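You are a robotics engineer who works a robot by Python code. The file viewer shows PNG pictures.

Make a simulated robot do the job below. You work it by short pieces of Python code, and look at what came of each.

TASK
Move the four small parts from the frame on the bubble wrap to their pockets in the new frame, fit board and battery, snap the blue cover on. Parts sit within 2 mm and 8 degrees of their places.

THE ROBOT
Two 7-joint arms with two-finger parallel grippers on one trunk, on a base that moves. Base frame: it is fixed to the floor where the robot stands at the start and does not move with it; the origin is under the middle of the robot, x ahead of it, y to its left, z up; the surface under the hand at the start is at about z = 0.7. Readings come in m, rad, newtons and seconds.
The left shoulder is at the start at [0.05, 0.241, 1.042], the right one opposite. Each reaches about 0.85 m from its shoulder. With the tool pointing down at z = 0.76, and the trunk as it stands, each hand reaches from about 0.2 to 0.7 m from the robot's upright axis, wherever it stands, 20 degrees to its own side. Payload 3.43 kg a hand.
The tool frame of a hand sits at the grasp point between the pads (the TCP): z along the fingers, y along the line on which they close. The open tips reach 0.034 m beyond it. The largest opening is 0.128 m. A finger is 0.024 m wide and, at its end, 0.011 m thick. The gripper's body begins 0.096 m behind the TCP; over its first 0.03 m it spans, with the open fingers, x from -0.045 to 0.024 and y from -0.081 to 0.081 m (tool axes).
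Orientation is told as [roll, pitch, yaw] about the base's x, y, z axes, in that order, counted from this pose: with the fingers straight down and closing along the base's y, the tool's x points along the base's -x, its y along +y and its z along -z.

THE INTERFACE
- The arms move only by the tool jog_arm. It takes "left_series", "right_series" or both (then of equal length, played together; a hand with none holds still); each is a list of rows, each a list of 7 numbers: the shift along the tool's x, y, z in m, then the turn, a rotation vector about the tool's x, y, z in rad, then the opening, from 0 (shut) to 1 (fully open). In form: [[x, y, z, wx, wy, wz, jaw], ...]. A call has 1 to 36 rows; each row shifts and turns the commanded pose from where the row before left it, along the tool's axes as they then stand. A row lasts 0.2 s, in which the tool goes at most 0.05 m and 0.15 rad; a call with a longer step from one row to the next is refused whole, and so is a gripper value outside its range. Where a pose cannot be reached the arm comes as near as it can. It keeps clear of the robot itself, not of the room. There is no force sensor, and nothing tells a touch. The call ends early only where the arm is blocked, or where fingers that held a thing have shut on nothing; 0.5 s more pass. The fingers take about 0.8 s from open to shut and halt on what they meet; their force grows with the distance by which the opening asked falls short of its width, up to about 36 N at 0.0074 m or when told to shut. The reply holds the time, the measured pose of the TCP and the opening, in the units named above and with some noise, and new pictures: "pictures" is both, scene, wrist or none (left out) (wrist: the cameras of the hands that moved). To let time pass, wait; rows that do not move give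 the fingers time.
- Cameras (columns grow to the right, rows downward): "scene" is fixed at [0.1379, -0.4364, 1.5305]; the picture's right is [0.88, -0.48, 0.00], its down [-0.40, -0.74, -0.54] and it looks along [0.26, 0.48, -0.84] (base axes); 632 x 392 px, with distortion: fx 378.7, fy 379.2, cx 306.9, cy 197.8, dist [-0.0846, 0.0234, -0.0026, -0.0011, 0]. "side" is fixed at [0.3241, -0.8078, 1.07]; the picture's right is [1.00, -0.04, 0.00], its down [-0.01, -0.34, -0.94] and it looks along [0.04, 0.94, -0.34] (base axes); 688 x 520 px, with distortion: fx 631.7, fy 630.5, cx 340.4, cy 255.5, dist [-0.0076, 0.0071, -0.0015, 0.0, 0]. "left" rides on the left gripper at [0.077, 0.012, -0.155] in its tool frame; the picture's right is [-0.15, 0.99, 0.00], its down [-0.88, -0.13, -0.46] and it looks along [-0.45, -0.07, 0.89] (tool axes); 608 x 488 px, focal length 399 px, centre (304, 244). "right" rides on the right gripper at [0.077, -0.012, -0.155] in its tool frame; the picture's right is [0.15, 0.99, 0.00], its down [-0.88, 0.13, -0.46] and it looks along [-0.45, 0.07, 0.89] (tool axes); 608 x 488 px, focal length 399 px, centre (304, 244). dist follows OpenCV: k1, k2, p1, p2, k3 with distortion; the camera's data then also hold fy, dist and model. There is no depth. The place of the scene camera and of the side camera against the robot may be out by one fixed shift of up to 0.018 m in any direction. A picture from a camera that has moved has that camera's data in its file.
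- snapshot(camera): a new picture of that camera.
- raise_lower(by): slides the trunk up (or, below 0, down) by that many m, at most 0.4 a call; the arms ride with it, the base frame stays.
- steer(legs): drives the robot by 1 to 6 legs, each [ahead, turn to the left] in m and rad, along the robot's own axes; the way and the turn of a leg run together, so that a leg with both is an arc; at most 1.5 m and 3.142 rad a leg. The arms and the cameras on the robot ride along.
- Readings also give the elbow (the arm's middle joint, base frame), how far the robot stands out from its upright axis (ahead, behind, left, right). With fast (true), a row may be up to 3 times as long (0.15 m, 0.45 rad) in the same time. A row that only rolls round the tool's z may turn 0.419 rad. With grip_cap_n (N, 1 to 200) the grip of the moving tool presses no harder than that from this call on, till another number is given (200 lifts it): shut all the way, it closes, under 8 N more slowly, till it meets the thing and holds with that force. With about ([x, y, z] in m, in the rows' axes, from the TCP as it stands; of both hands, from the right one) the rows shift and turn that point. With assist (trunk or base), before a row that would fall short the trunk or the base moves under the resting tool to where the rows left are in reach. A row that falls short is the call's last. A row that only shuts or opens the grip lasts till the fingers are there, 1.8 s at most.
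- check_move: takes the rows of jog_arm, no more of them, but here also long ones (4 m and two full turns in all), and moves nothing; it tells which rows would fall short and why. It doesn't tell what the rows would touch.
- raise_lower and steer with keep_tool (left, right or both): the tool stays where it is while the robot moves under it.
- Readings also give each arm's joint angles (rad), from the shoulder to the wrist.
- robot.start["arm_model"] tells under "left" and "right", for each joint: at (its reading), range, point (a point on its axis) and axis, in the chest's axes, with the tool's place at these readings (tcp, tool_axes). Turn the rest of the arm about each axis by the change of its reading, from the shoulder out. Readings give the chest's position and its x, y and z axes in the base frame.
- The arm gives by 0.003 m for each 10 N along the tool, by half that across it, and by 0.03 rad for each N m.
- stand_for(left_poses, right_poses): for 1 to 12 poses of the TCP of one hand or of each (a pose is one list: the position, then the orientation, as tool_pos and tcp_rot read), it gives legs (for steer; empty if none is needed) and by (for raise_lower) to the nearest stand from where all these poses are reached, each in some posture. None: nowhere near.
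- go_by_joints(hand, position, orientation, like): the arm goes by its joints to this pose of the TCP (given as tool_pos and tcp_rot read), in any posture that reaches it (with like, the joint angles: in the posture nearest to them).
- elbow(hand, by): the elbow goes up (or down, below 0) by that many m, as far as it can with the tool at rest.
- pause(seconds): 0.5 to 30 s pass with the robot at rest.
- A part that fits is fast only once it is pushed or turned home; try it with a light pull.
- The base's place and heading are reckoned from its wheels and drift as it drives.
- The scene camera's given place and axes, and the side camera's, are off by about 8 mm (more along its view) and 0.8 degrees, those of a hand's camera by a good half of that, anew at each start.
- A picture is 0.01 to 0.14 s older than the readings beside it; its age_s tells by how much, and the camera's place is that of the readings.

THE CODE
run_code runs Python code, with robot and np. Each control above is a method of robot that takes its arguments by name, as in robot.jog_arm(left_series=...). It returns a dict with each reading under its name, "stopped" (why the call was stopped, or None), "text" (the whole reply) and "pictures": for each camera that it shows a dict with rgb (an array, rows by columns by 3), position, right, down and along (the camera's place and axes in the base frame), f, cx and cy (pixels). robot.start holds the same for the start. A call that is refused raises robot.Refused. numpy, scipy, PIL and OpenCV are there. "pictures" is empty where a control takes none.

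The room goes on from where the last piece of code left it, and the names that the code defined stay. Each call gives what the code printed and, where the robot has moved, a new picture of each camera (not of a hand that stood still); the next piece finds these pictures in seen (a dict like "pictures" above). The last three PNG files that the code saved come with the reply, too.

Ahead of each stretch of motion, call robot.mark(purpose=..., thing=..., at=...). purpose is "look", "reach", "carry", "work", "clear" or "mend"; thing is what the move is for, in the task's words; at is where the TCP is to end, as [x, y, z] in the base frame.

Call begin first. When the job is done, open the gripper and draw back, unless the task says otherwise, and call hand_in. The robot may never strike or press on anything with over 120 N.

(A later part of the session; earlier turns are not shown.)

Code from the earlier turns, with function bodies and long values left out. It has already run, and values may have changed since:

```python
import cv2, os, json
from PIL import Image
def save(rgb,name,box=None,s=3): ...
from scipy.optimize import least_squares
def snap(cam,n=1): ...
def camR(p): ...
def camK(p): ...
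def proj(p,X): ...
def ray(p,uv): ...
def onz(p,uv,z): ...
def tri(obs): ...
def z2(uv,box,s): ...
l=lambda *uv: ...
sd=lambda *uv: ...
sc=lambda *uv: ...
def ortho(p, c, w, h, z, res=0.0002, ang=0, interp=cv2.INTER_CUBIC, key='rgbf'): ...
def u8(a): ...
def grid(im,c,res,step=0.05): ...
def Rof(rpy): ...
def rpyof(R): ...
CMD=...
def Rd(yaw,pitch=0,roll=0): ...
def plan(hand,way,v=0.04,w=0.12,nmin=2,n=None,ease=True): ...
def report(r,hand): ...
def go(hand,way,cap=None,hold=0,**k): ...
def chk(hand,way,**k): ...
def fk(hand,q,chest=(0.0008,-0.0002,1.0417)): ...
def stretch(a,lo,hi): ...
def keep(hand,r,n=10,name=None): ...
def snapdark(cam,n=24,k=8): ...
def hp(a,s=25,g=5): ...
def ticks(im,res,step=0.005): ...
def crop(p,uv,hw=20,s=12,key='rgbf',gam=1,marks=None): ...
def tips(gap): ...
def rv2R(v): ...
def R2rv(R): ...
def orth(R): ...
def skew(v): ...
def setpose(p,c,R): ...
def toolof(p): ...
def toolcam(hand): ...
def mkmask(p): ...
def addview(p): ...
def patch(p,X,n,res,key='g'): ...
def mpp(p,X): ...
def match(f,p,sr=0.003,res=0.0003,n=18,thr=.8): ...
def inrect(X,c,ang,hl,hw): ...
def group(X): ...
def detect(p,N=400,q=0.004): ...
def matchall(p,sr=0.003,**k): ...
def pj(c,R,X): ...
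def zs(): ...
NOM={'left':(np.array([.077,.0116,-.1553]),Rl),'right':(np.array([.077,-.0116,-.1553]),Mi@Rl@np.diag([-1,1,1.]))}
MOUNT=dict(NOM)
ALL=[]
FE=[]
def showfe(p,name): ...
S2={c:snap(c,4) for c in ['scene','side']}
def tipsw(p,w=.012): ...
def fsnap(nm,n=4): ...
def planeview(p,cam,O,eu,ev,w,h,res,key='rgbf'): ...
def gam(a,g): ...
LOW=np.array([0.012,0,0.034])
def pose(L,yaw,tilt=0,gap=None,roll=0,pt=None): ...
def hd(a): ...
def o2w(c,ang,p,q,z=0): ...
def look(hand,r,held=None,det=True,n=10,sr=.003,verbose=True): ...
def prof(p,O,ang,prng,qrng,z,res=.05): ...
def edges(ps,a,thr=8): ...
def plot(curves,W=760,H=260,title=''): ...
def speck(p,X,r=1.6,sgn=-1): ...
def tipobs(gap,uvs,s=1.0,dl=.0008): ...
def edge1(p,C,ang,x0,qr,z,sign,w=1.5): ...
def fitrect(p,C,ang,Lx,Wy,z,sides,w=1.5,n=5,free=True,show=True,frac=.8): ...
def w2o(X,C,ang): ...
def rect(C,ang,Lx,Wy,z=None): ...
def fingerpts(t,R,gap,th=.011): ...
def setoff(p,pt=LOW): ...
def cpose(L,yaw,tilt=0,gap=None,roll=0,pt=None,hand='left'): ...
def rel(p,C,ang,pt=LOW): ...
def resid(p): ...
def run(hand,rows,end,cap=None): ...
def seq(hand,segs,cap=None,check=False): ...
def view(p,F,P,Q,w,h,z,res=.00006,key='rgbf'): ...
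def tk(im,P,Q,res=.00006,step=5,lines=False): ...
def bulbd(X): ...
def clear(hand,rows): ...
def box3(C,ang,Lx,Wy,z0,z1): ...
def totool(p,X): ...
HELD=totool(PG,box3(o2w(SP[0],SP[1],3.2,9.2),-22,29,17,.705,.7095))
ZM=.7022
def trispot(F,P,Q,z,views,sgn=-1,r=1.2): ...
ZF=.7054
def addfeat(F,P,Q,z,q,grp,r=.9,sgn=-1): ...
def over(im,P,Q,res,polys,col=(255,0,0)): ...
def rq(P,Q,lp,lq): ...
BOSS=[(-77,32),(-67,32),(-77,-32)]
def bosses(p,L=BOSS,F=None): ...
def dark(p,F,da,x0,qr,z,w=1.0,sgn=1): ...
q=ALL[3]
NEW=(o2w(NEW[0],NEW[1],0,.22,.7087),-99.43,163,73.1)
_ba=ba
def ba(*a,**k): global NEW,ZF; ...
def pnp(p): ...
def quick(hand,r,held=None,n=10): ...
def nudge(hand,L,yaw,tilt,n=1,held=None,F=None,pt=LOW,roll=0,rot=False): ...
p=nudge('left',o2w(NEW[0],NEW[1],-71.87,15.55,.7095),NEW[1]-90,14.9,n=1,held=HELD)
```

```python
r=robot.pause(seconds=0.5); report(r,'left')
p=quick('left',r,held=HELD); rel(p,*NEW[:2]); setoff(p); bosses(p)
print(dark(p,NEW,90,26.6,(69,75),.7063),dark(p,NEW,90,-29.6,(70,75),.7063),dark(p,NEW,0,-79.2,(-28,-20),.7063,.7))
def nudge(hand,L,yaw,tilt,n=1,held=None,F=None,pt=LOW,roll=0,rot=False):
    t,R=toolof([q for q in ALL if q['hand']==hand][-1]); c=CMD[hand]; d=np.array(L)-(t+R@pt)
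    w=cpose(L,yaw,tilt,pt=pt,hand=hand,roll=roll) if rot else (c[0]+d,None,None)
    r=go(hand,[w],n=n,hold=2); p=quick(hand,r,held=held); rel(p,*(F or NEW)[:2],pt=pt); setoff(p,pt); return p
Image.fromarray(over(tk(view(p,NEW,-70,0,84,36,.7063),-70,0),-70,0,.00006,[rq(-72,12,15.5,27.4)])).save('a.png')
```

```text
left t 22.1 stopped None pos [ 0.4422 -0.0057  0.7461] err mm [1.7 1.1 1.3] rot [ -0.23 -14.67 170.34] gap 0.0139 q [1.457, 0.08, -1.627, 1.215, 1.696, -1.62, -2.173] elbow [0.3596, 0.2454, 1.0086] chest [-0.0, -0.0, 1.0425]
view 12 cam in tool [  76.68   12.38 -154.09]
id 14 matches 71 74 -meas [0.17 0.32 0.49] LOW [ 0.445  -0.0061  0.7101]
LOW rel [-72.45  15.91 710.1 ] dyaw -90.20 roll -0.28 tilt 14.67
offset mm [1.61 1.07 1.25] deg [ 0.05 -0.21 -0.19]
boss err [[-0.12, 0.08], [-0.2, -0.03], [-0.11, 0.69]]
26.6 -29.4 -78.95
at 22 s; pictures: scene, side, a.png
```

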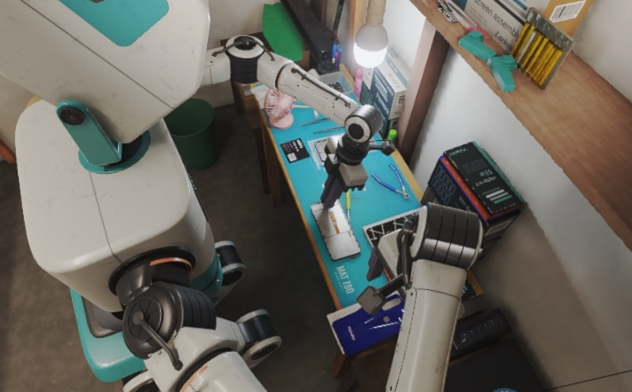

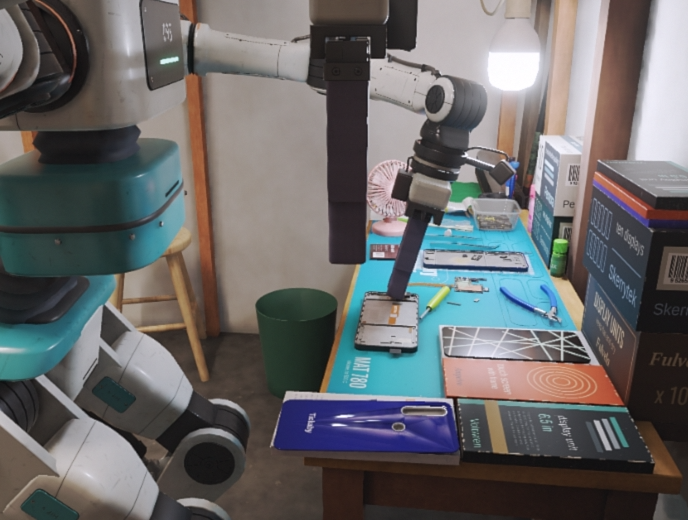

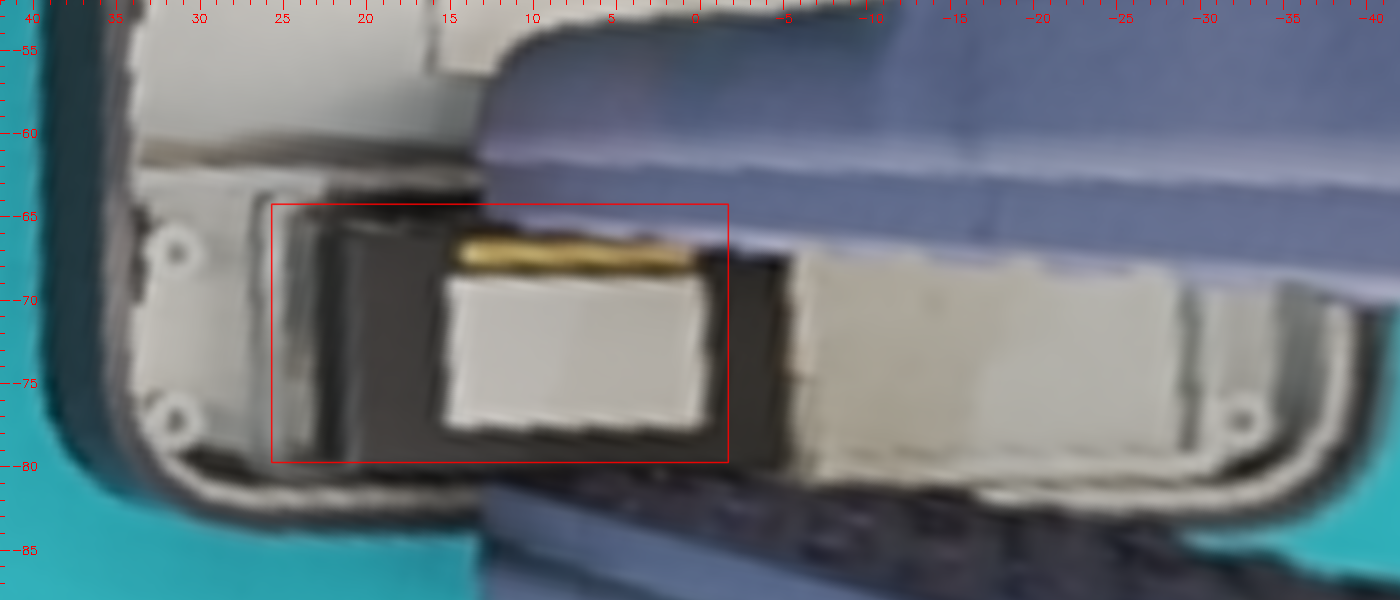

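```python
c=CMD['left']; r=go('left',[(c[0]+[0,0,.001],None,None)],n=1,hold=2)
p=quick('left',r,held=HELD); rel(p,*NEW[:2]); setoff(p); bosses(p)
print(dark(p,NEW,90,26.6,(69,75),.7063),dark(p,NEW,90,-29.6,(70,75),.7063),dark(p,NEW,0,-79.2,(-28,-20),.7063,.7))
Image.fromarray(over(tk(view(p,NEW,-70,0,84,36,.7063),-70,0),-70,0,.00006,[rq(-72,12,15.5,27.4)])).save('a.png')
```

```text
left t 22.8 stopped None pos [ 0.4417 -0.0059  0.7468] err mm [1.2 0.9 1. ] rot [-1.1000e-01 -1.4670e+01  1.7034e+02] gap 0.0139 q [1.457, 0.08, -1.625, 1.215, 1.696, -1.62, -2.173] elbow [0.3596, 0.2454, 1.0086] chest [0.0001, -0.0001, 1.0424]
view 13 cam in tool [  77.32   12.8  -153.71]
id 15 matches 72 72 -meas [0.34 0.23 0.15] LOW [ 0.4449 -0.0067  0.7102]
LOW rel [-71.87  15.89 710.2 ] dyaw -90.25 roll -0.18 tilt 14.69
offset mm [1.49 0.5  0.35] deg [-0.04 -0.17 -0.21]
boss err [[-0.13, 0.18], [-0.18, -0.13], [-0.02, 0.71]]
26.6 -29.4 -79.0
at 23 s; pictures: scene, side, a.png
```

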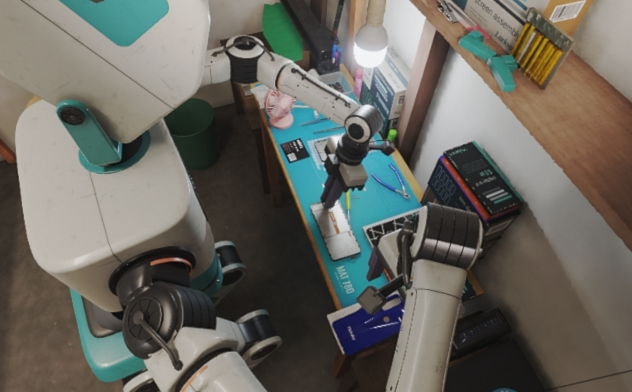

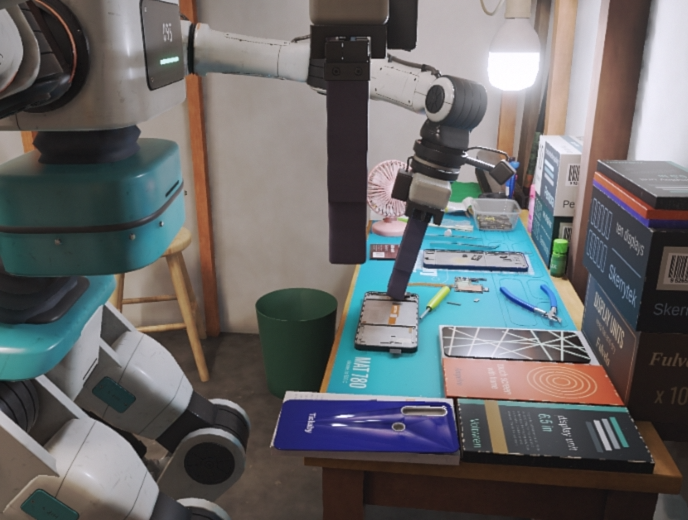

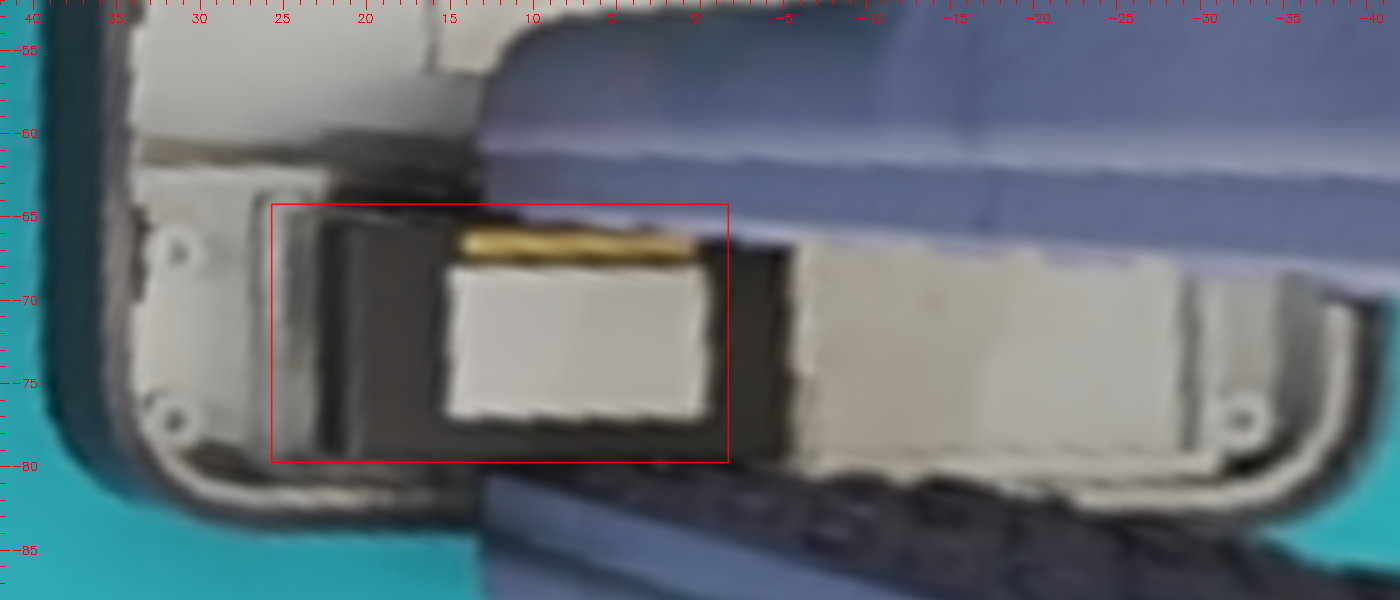

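```python
p=nudge('left',o2w(NEW[0],NEW[1],-71.95,15.55,.7104),NEW[1]-90,14.9,n=1,held=HELD)
t,R=toolof(p); e=w2o(t+R@LOW,*NEW[:2])[:2]-[-71.85,15.6]; print(e)
if np.abs(e).max()<.4:
    r=seq('left',[.019,.019]); p=quick('left',r,held=HELD); rel(p,*NEW[:2]); bosses(p)
    f=fitrect(p,o2w(NEW[0],NEW[1],-72.1,11.8),NEW[1]-90,14.7,8.5,ZF+.0031,{0:-1,1:-1,2:-1,3:-1},w=1.2); print(w2o(f[0],*NEW[:2]).round(2),f[1]-NEW[1])
    Image.fromarray(over(tk(view(p,NEW,-70,0,84,36,.7063),-70,0),-70,0,.00006,[rq(-72,12,15.5,27.4)])).save('a.png')
```

```text
left t 23.5 stopped None pos [ 0.4401 -0.0058  0.7462] err mm [-0.1  0.9  0.2] rot [ 6.0000e-02 -1.4730e+01  1.7034e+02] gap 0.0139 q [1.456, 0.082, -1.625, 1.222, 1.696, -1.618, -2.169] elbow [0.3565, 0.2479, 1.0075] chest [0.0002, -0.0001, 1.0424]
view 14 cam in tool [  77.47   12.35 -154.76]
id 16 matches 70 68 -meas [ 0.31 -0.71  0.37] LOW [ 0.4434 -0.0073  0.7103]
LOW rel [-70.98  14.6  710.33] dyaw -90.31 roll -0.03 tilt 14.72
offset mm [ 0.39 -0.3   0.28] deg [-0.18 -0.12 -0.23]
[ 0.86647588 -1.0020783 ]
at 24 s; pictures: scene, side
```

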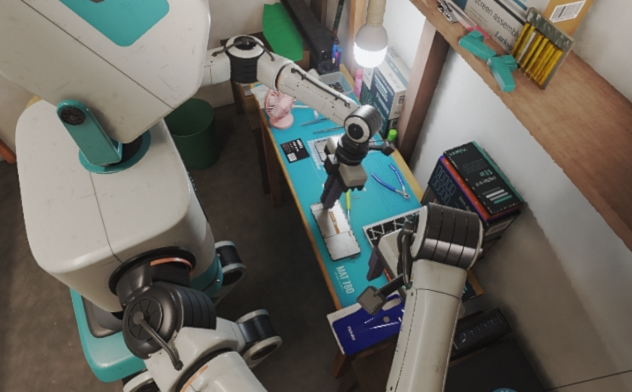

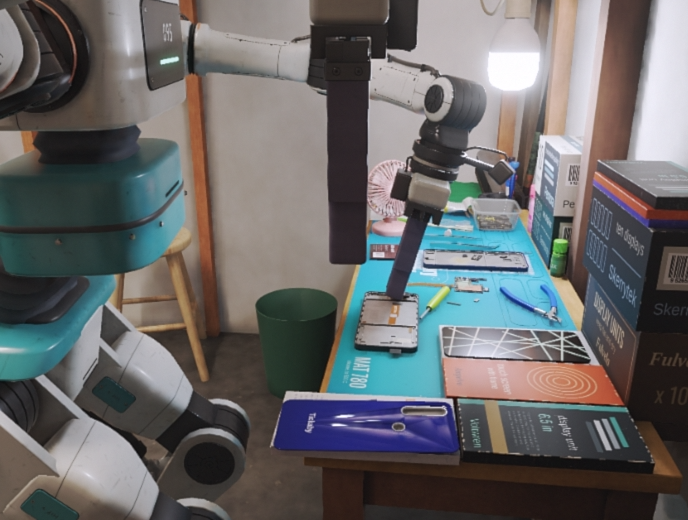

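```python
p=nudge('left',o2w(NEW[0],NEW[1],-71.85,15.6,.7105),NEW[1]-90,14.9,n=1,held=HELD); bosses(p)
t,R=toolof(p); e=w2o(t+R@LOW,*NEW[:2])[:2]-[-71.85,15.6]; print(e)
if np.abs(e).max()<.4:
    r=seq('left',[.019,.019]); p=quick('left',r,held=HELD); rel(p,*NEW[:2]); bosses(p)
    f=fitrect(p,o2w(NEW[0],NEW[1],-72.1,11.8),NEW[1]-90,14.7,8.5,ZF+.0031,{0:-1,1:-1,2:-1,3:-1},w=1.2); print(w2o(f[0],*NEW[:2]).round(2),f[1]-NEW[1])
Image.fromarray(over(tk(view(p,NEW,-70,0,84,36,.7063),-70,0),-70,0,.00006,[rq(-72,12,15.5,27.4)])).save('a.png')
```

```text
left t 24.2 stopped None pos [ 0.4409 -0.0054  0.7482] err mm [-0.4  0.6  2. ] rot [  0.   -14.78 170.28] gap 0.0139 q [1.456, 0.082, -1.623, 1.215, 1.696, -1.62, -2.175] elbow [0.3565, 0.2479, 1.0075] chest [0.0002, -0.0001, 1.0425]
view 15 cam in tool [  79.57   12.31 -152.86]
id 17 matches 71 70 -meas [ 0.4   0.09 -0.4 ] LOW [ 0.4451 -0.0062  0.7103]
LOW rel [-72.31  16.04 710.35] dyaw -90.26 roll -0.06 tilt 14.78
offset mm [0.9  0.09 0.12] deg [-0.14 -0.07 -0.19]
boss err [[-0.03, 0.2], [-0.12, 0.08], [0.08, 0.72]]
[-0.46287159  0.44220524]
at 24 s; pictures: scene, side, a.png
```

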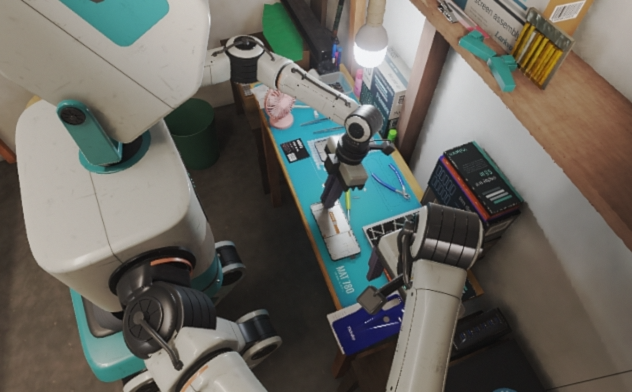

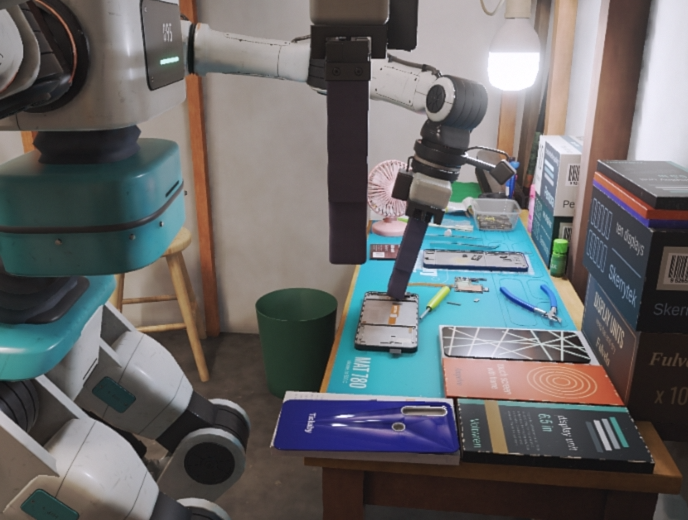

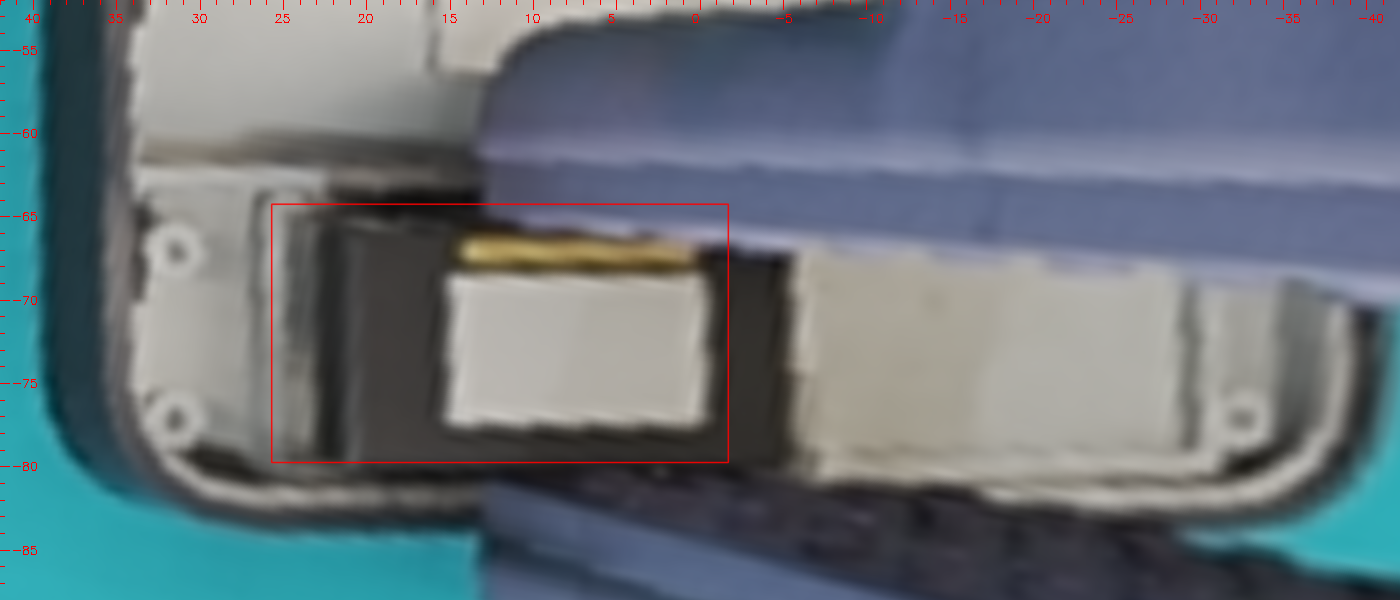

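```python
c=CMD['left']; r=go('left',[(c[0]+o2w((0,0),NEW[1],.55,-.12,0),None,None)],n=1,hold=2); p=quick('left',r,held=HELD); rel(p,*NEW[:2]); setoff(p)
t,R=toolof(p); e=w2o(t+R@LOW,*NEW[:2])[:2]-[-71.85,15.6]; print(e)
if np.abs(e).max()<.46:
    r=seq('left',[.019,.019]); p=quick('left',r,held=HELD); rel(p,*NEW[:2]); bosses(p)
    f=fitrect(p,o2w(NEW[0],NEW[1],-72.1,11.8),NEW[1]-90,14.7,8.5,ZF+.0031,{0:-1,1:-1,2:-1,3:-1},w=1.2); print(w2o(f[0],*NEW[:2]).round(2),f[1]-NEW[1])
Image.fromarray(over(tk(view(p,NEW,-70,0,84,36,.7063),-70,0),-70,0,.00006,[rq(-72,12,15.5,27.4)])).save('a.png')
```

```text
left t 24.9 stopped None pos [ 0.4408 -0.0056  0.7483] err mm [-0.3  0.9  2.1] rot [  0.   -14.78 170.28] gap 0.0139 q [1.456, 0.082, -1.623, 1.216, 1.696, -1.62, -2.175] elbow [0.3565, 0.2479, 1.0075] chest [0.0002, -0.0001, 1.0425]
view 16 cam in tool [  79.48   12.32 -152.84]
id 18 matches 73 70 -meas [ 0.39  0.08 -0.44] LOW [ 0.445  -0.0065  0.7104]
LOW rel [-72.07  15.96 710.38] dyaw -90.29 roll -0.05 tilt 14.74
offset mm [0.99 0.39 0.16] deg [-0.15 -0.1  -0.22]
[-0.22495711  0.35946704]
left t 26.1 stopped None pos [ 0.4408 -0.0056  0.7483] err mm [-0.3  0.9  2.1] rot [  0.   -14.78 170.28] gap 0.0187 q [1.456, 0.082, -1.623, 1.216, 1.696, -1.62, -2.175] elbow [0.3565, 0.2479, 1.0075] chest [0.0002, -0.0001, 1.0425]
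view 17 cam in tool [  79.48   12.32 -152.84]
id 19 matches 73 69 -meas [ 0.39  0.06 -0.42] LOW [ 0.445  -0.0065  0.7104]
LOW rel [-72.06  15.96 710.4 ] dyaw -90.29 roll -0.05 tilt 14.74
boss err [[-0.1, -0.02], [-0.07, -0.21], [0.07, 0.82]]
rect [ 0.44067 -0.00559  0.7085 ] ang -189.80 L 14.11 W 8.60 res 0.07 20
[-72.24  11.58 708.5 ] -90.37029009609088
at 26 s; pictures: scene, left, side, a.png
```

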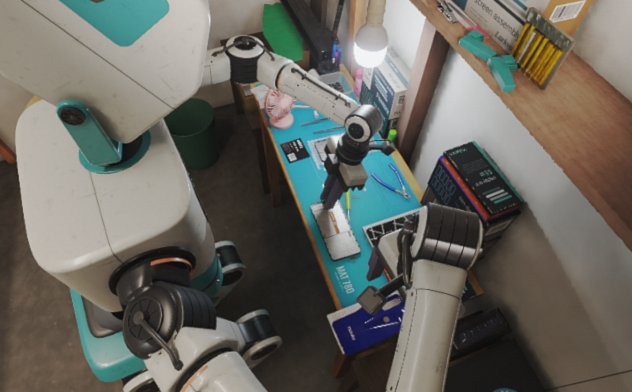

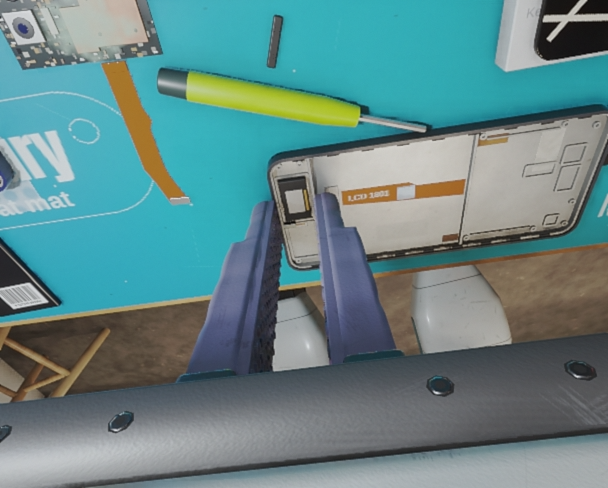

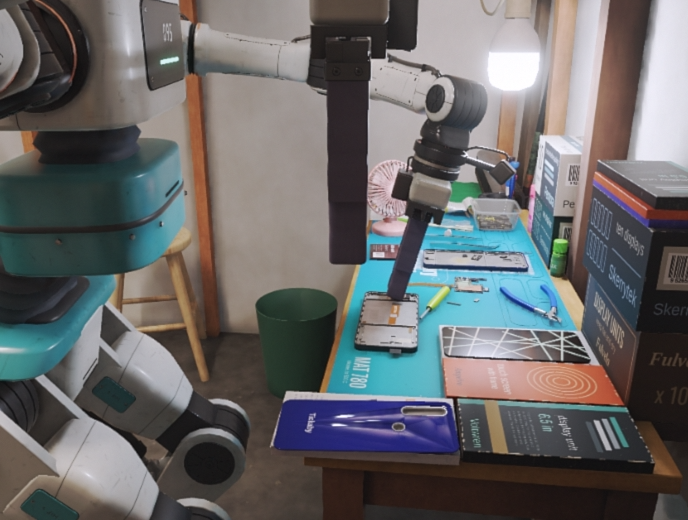

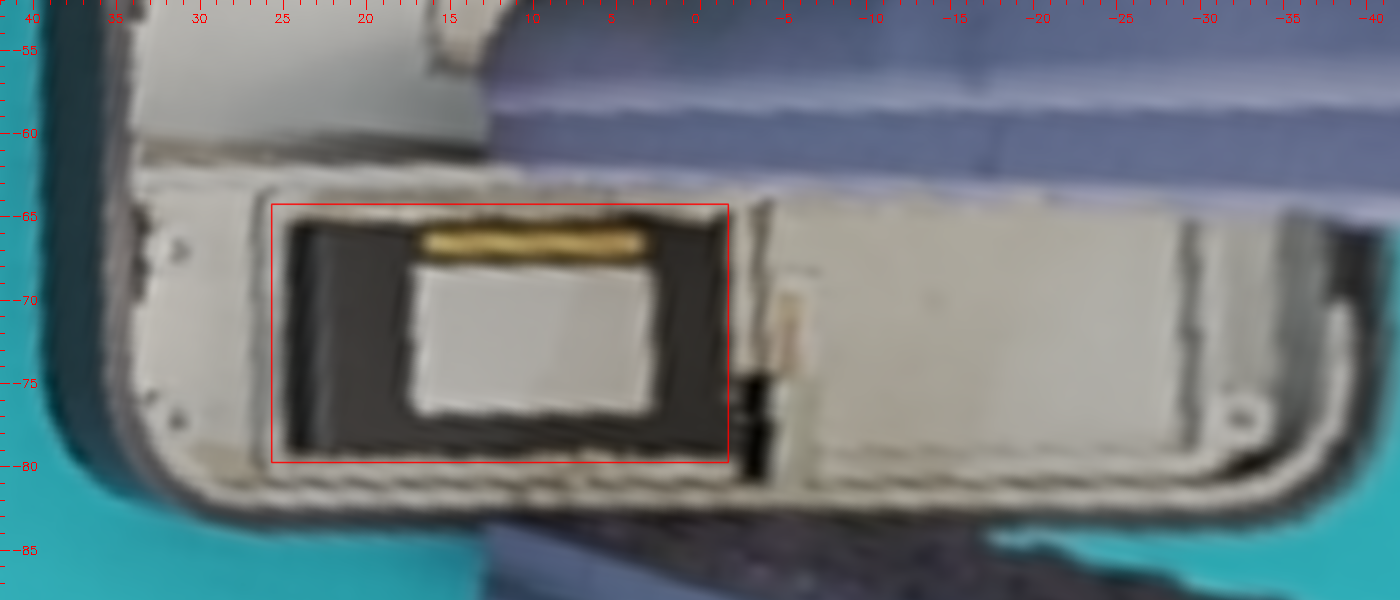

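```python
p=ALL[19]; ims=[]
for q,z in [(ALL[19],.7085),(ALL[18],.7133),(ALL[16],.71325),(ALL[11],.7145)]:
    c=prof(q,NEW[0],NEW[1]+90,(-8,32),(69,73.5),z); print(q['id'],round(c[2],2),edges(c[0],c[1],15)); ims.append(plot([c],W=1500,H=200))
    print('   gold',edges(*prof(q,NEW[0],NEW[1]+90,(0,24),(65.9,66.7) if q['id'] in(18,19) else ((64.8,65.6) if q['id']==16 else (67.2,68)),z)[:2],20))
Image.fromarray(np.vstack(ims)).save('a.png')
Image.fromarray(np.hstack([crop(q,(294,198),32,11,gam=.7) for q in [ALL[18],p]])).save('b.png')
S4=fsnap('side',8)
Image.fromarray(np.hstack([crop(q,(398,296),24,15,gam=.8) for q in [S2['side'],S4]])).save('c.png')
```

```text
19 -0.7 [(-4.15, -32), (-2.3, -52), (-1.4, 59), (-0.25, -105), (4.55, 103), (18.55, -121), (23.5, 15), (24.4, -40), (26.3, 106), (27.35, -22), (28.3, 56)]
   gold [(0.2, -66), (5.2, 76), (17.9, -85)]
18 -0.72 [(-0.1, -103), (4.9, 113), (19.6, -124), (25.6, -32), (27.4, 60), (29.15, 57), (30.35, -32), (31.25, 47)]
   gold [(2.9, -43), (5.6, 50), (8.0, -20), (18.75, -91)]
16 -0.71 [(-1.5, -100), (3.55, 114), (18.2, -127), (24.2, -32), (25.95, 68), (29.15, 53), (30.3, -55), (31.15, 58)]
   gold [(1.6, -42), (4.25, 50), (17.35, -89)]
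11 -0.72 [(-0.1, -106), (5.0, 112), (19.65, -125), (25.65, -33), (27.45, 49), (29.9, 67), (31.1, -60)]
   gold [(0.5, -25), (3.0, -43), (5.7, 65), (18.85, -93)]
at 26 s; pictures: a.png, b.png, c.png
```

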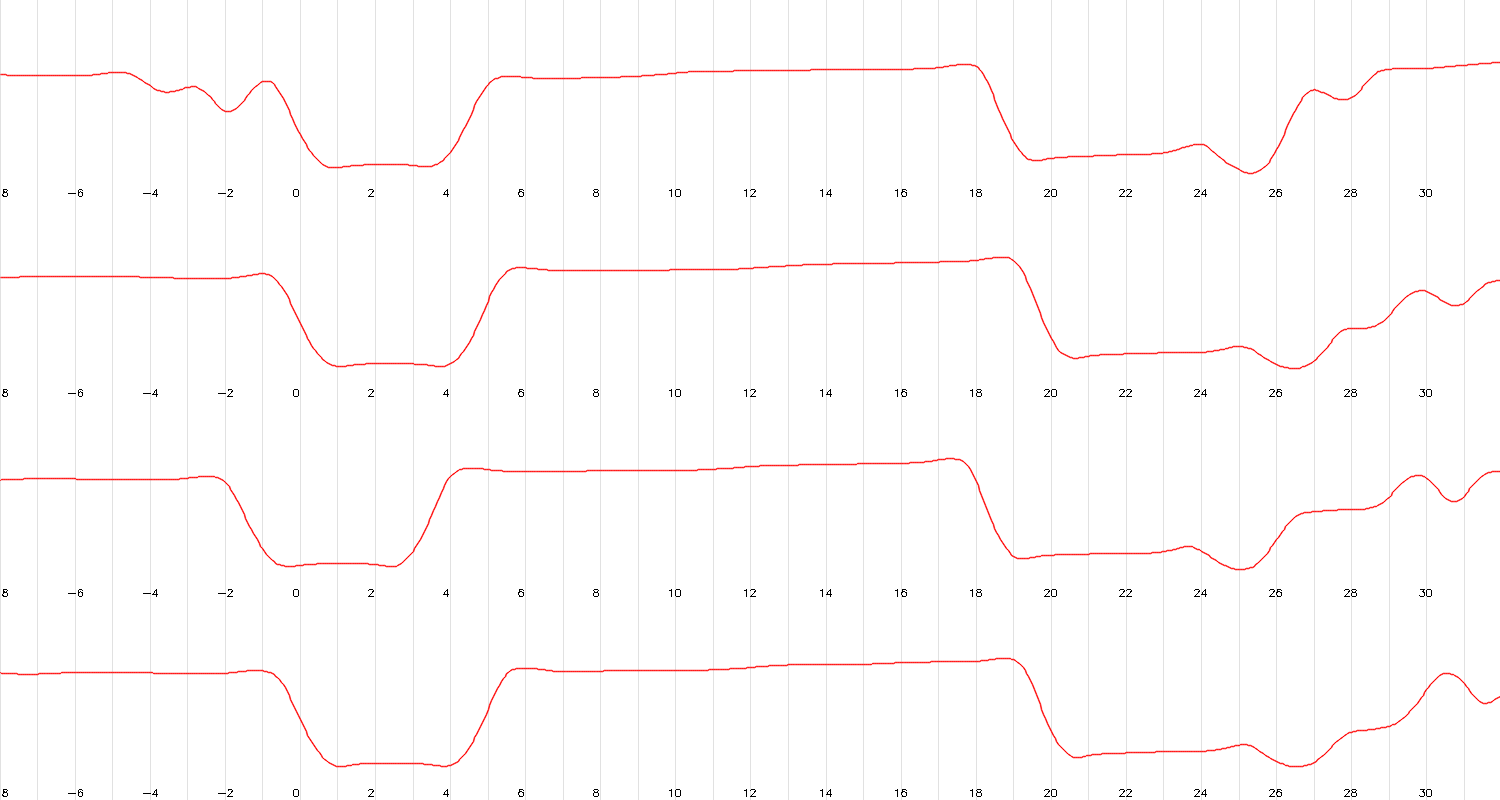

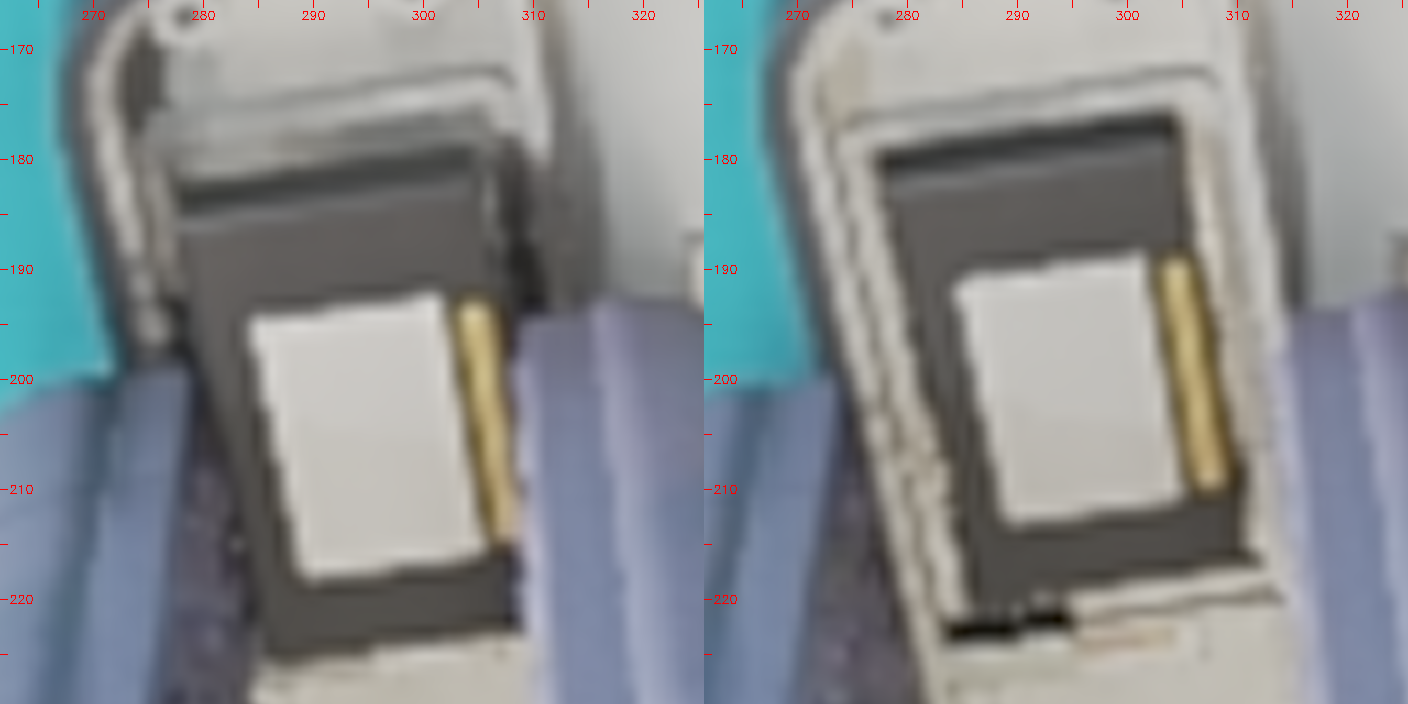

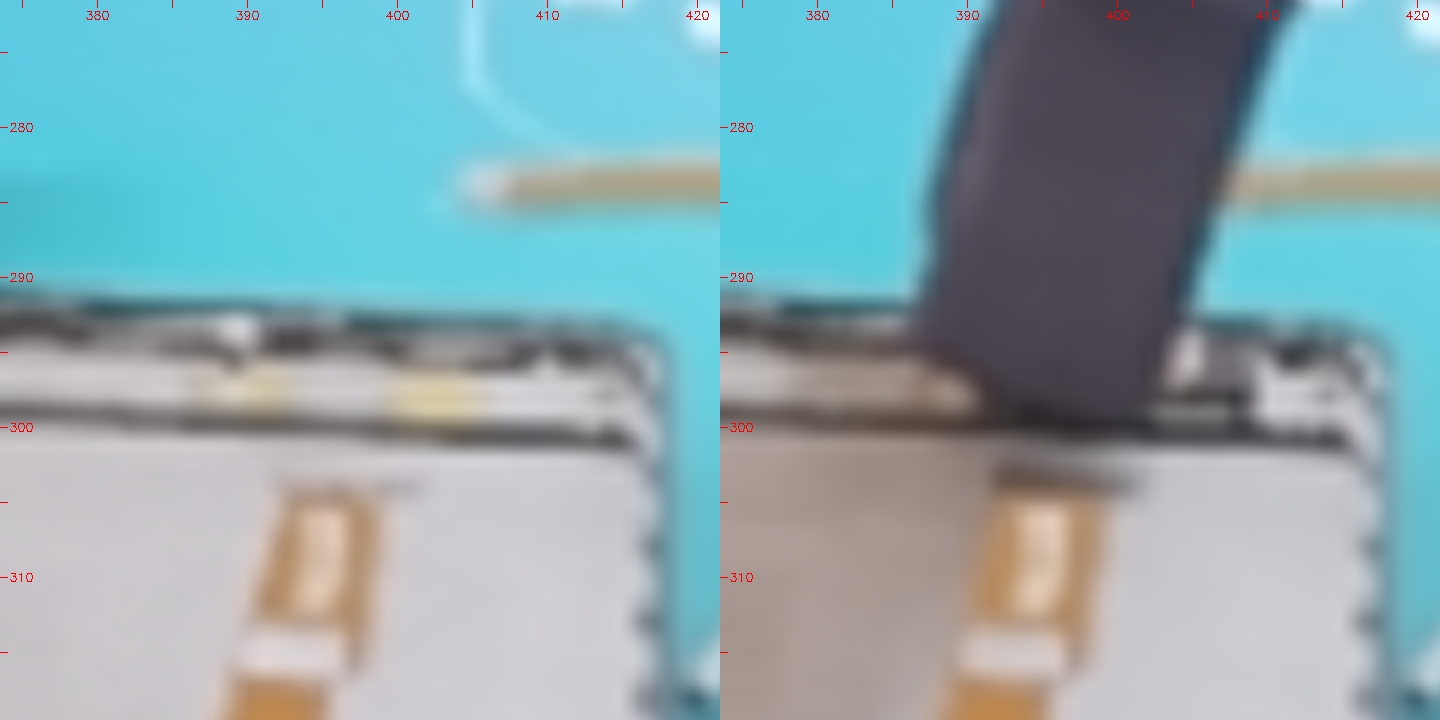

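```python
def N(P,Q,z): return o2w(NEW[0],NEW[1],P,Q,z)
setoff(ALL[19]); yw=NEW[1]-90
w=[cpose(N(-66,22,.7135),yw,17),cpose(N(-57,31,.7115),yw,20),cpose(N(-56.2,31,.7092),yw,20)]
robot.mark(purpose='mend',thing='small part (speaker), one end on the pocket wall',at=cpose(N(-56.2,24.5,.7091),yw,20)[0].round(4).tolist())
r=go('left',w,n=6,hold=1); p=quick('left',r,held=HELD); rel(p,*NEW[:2]); setoff(p)
Image.fromarray(over(tk(view(p,NEW,-64,5,84,50,.7063),-64,5),-64,5,.00006,[rq(-72,12,15.5,27.4)])).save('a.png')
```

```text
offset mm [0.99 0.37 0.18] deg [-0.15 -0.11 -0.23]
left t 27.6 stopped None pos [ 0.4565 -0.0254  0.7455] err mm [-0.1 -0.3  0.4] rot [ -0.34 -20.05 170.91] gap 0.0186 q [1.436, -0.077, -1.613, 0.899, 1.738, -1.705, -2.314] elbow [0.3547, 0.1943, 1.0027] chest [0.0001, -0.0001, 1.0425]
view 18 cam in tool [  77.86   12.04 -155.81]
id 20 matches 65 66 -meas [ 0.15 -0.2  -0.51] LOW [ 0.4568 -0.0257  0.709 ]
LOW rel [-55.07  30.76 709.  ] dyaw -89.67 roll -0.31 tilt 20.05
offset mm [ 0.57 -0.7  -0.03] deg [ 0.14 -0.11  0.  ]
at 28 s; pictures: scene, left, side, a.png
```

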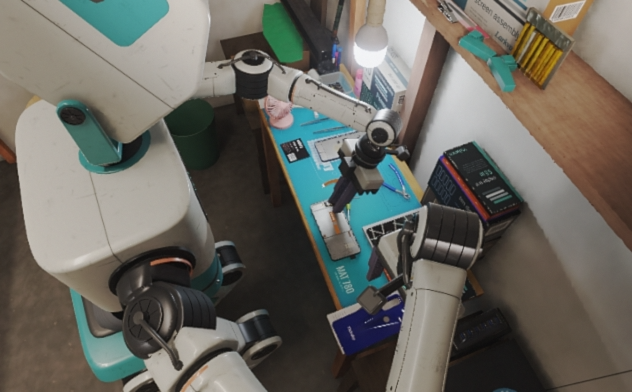

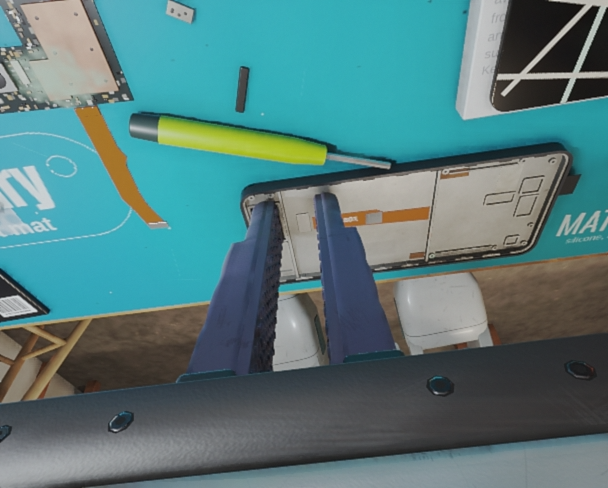

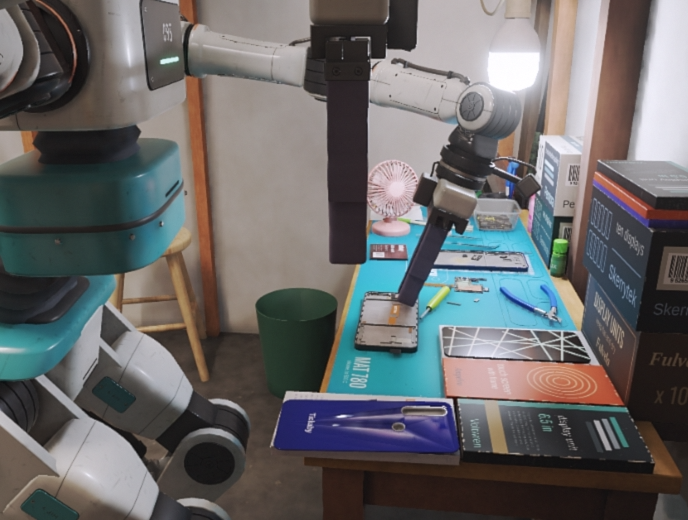

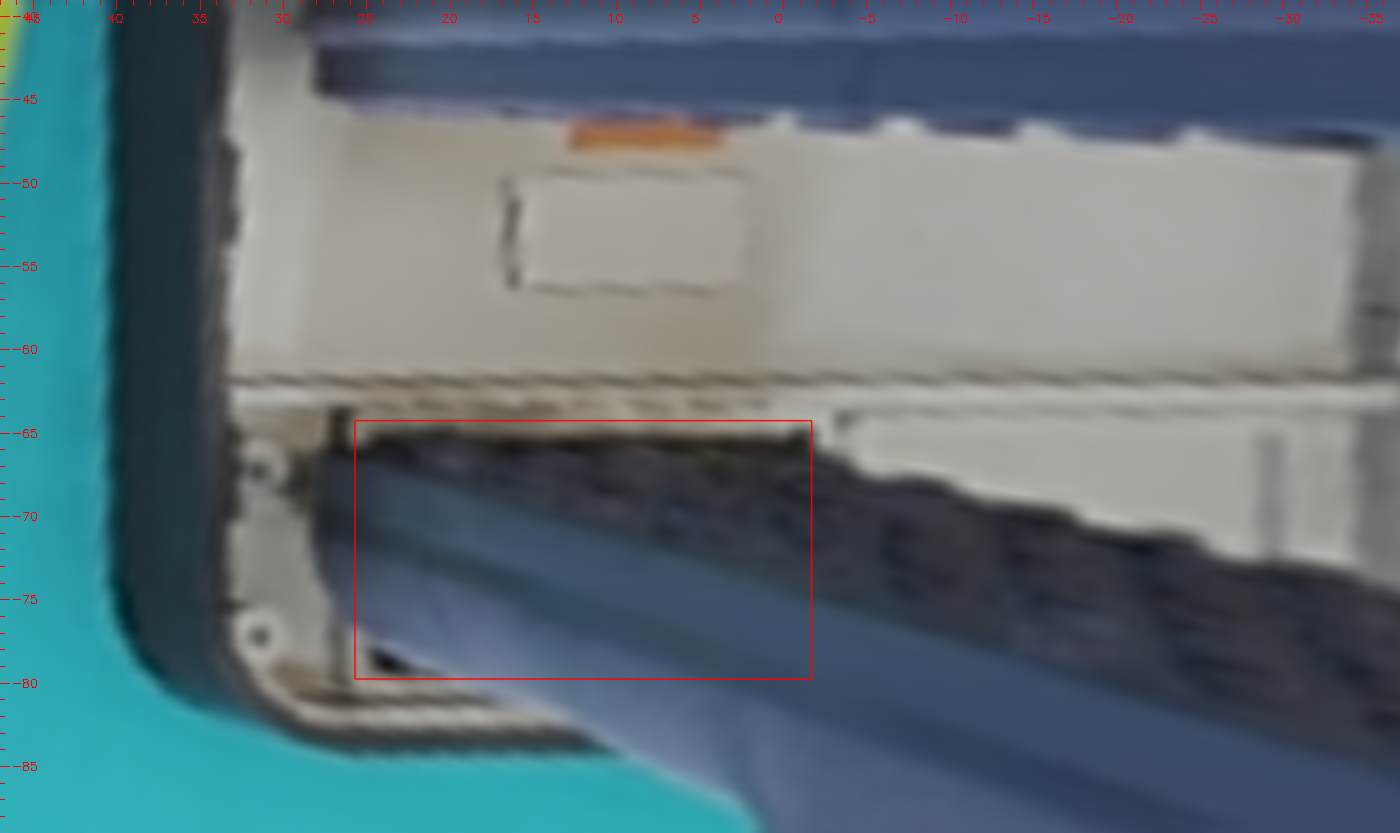

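```python
c=CMD['left']; D=lambda P,Q,z:o2w((0,0),NEW[1],P,Q,z/1e3)
r=seq('left',[([(c[0]+D(0,-7,0),None,None)],dict(n=4,ease=False)),([(c[0]+D(-2,-8,5),None,None),(c[0]+D(-17,-7,14),None,.026)],dict(n=4))])
p=quick('left',r); rel(p,*NEW[:2]); setoff(p); bosses(p,BOSS[:2])
c=prof(p,NEW[0],NEW[1]+90,(-8,32),(69,73.5),.7085); print(round(c[2],2),edges(c[0],c[1],15))
f=fitrect(p,N(-72.1,11.8,0),NEW[1]-90,14.7,8.5,ZF+.0031,{0:-1,1:-1,2:-1,3:-1},w=1.2); print(w2o(f[0],*NEW[:2]).round(2),f[1]-NEW[1])
Image.fromarray(over(tk(view(p,NEW,-70,0,84,36,.7063),-70,0),-70,0,.00006,[rq(-72,12,15.5,27.4)])).save('a.png')
```

```text
left t 29.9 stopped None pos [ 0.4537 -0.0085  0.759 ] err mm [ 1.2 -1.3 -0.1] rot [-1.7000e-01 -1.9940e+01  1.7097e+02] gap 0.0255 q [1.47, 0.002, -1.618, 1.012, 1.772, -1.707, -2.278] elbow [0.3603, 0.2226, 1.0088] chest [0.0002, -0.0001, 1.0425]
view 19 cam in tool [  77.18   11.33 -154.41]
id 21 matches 78 78 -meas [-0.54 -0.22 -0.27] LOW [ 0.4529 -0.0083  0.7223]
LOW rel [-71.59  24.06 722.26] dyaw -89.68 roll -0.29 tilt 19.85
offset mm [ 0.79 -1.22 -0.76] deg [ 0.09 -0.3  -0.  ]
boss err [[0.02, -0.71], [-0.08, -0.72]]
-0.83 [(-4.5, -18), (-2.4, -76), (2.75, 95), (17.45, -112), (23.55, -46), (25.55, 127), (27.1, -75), (28.1, 58)]
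rect [ 0.43927 -0.00497  0.7085 ] ang -189.38 L 14.85 W 8.56 res 0.09 20
[-72.62  10.1  708.5 ] -89.94520983812578
at 30 s; pictures: scene, left, side, a.png
```

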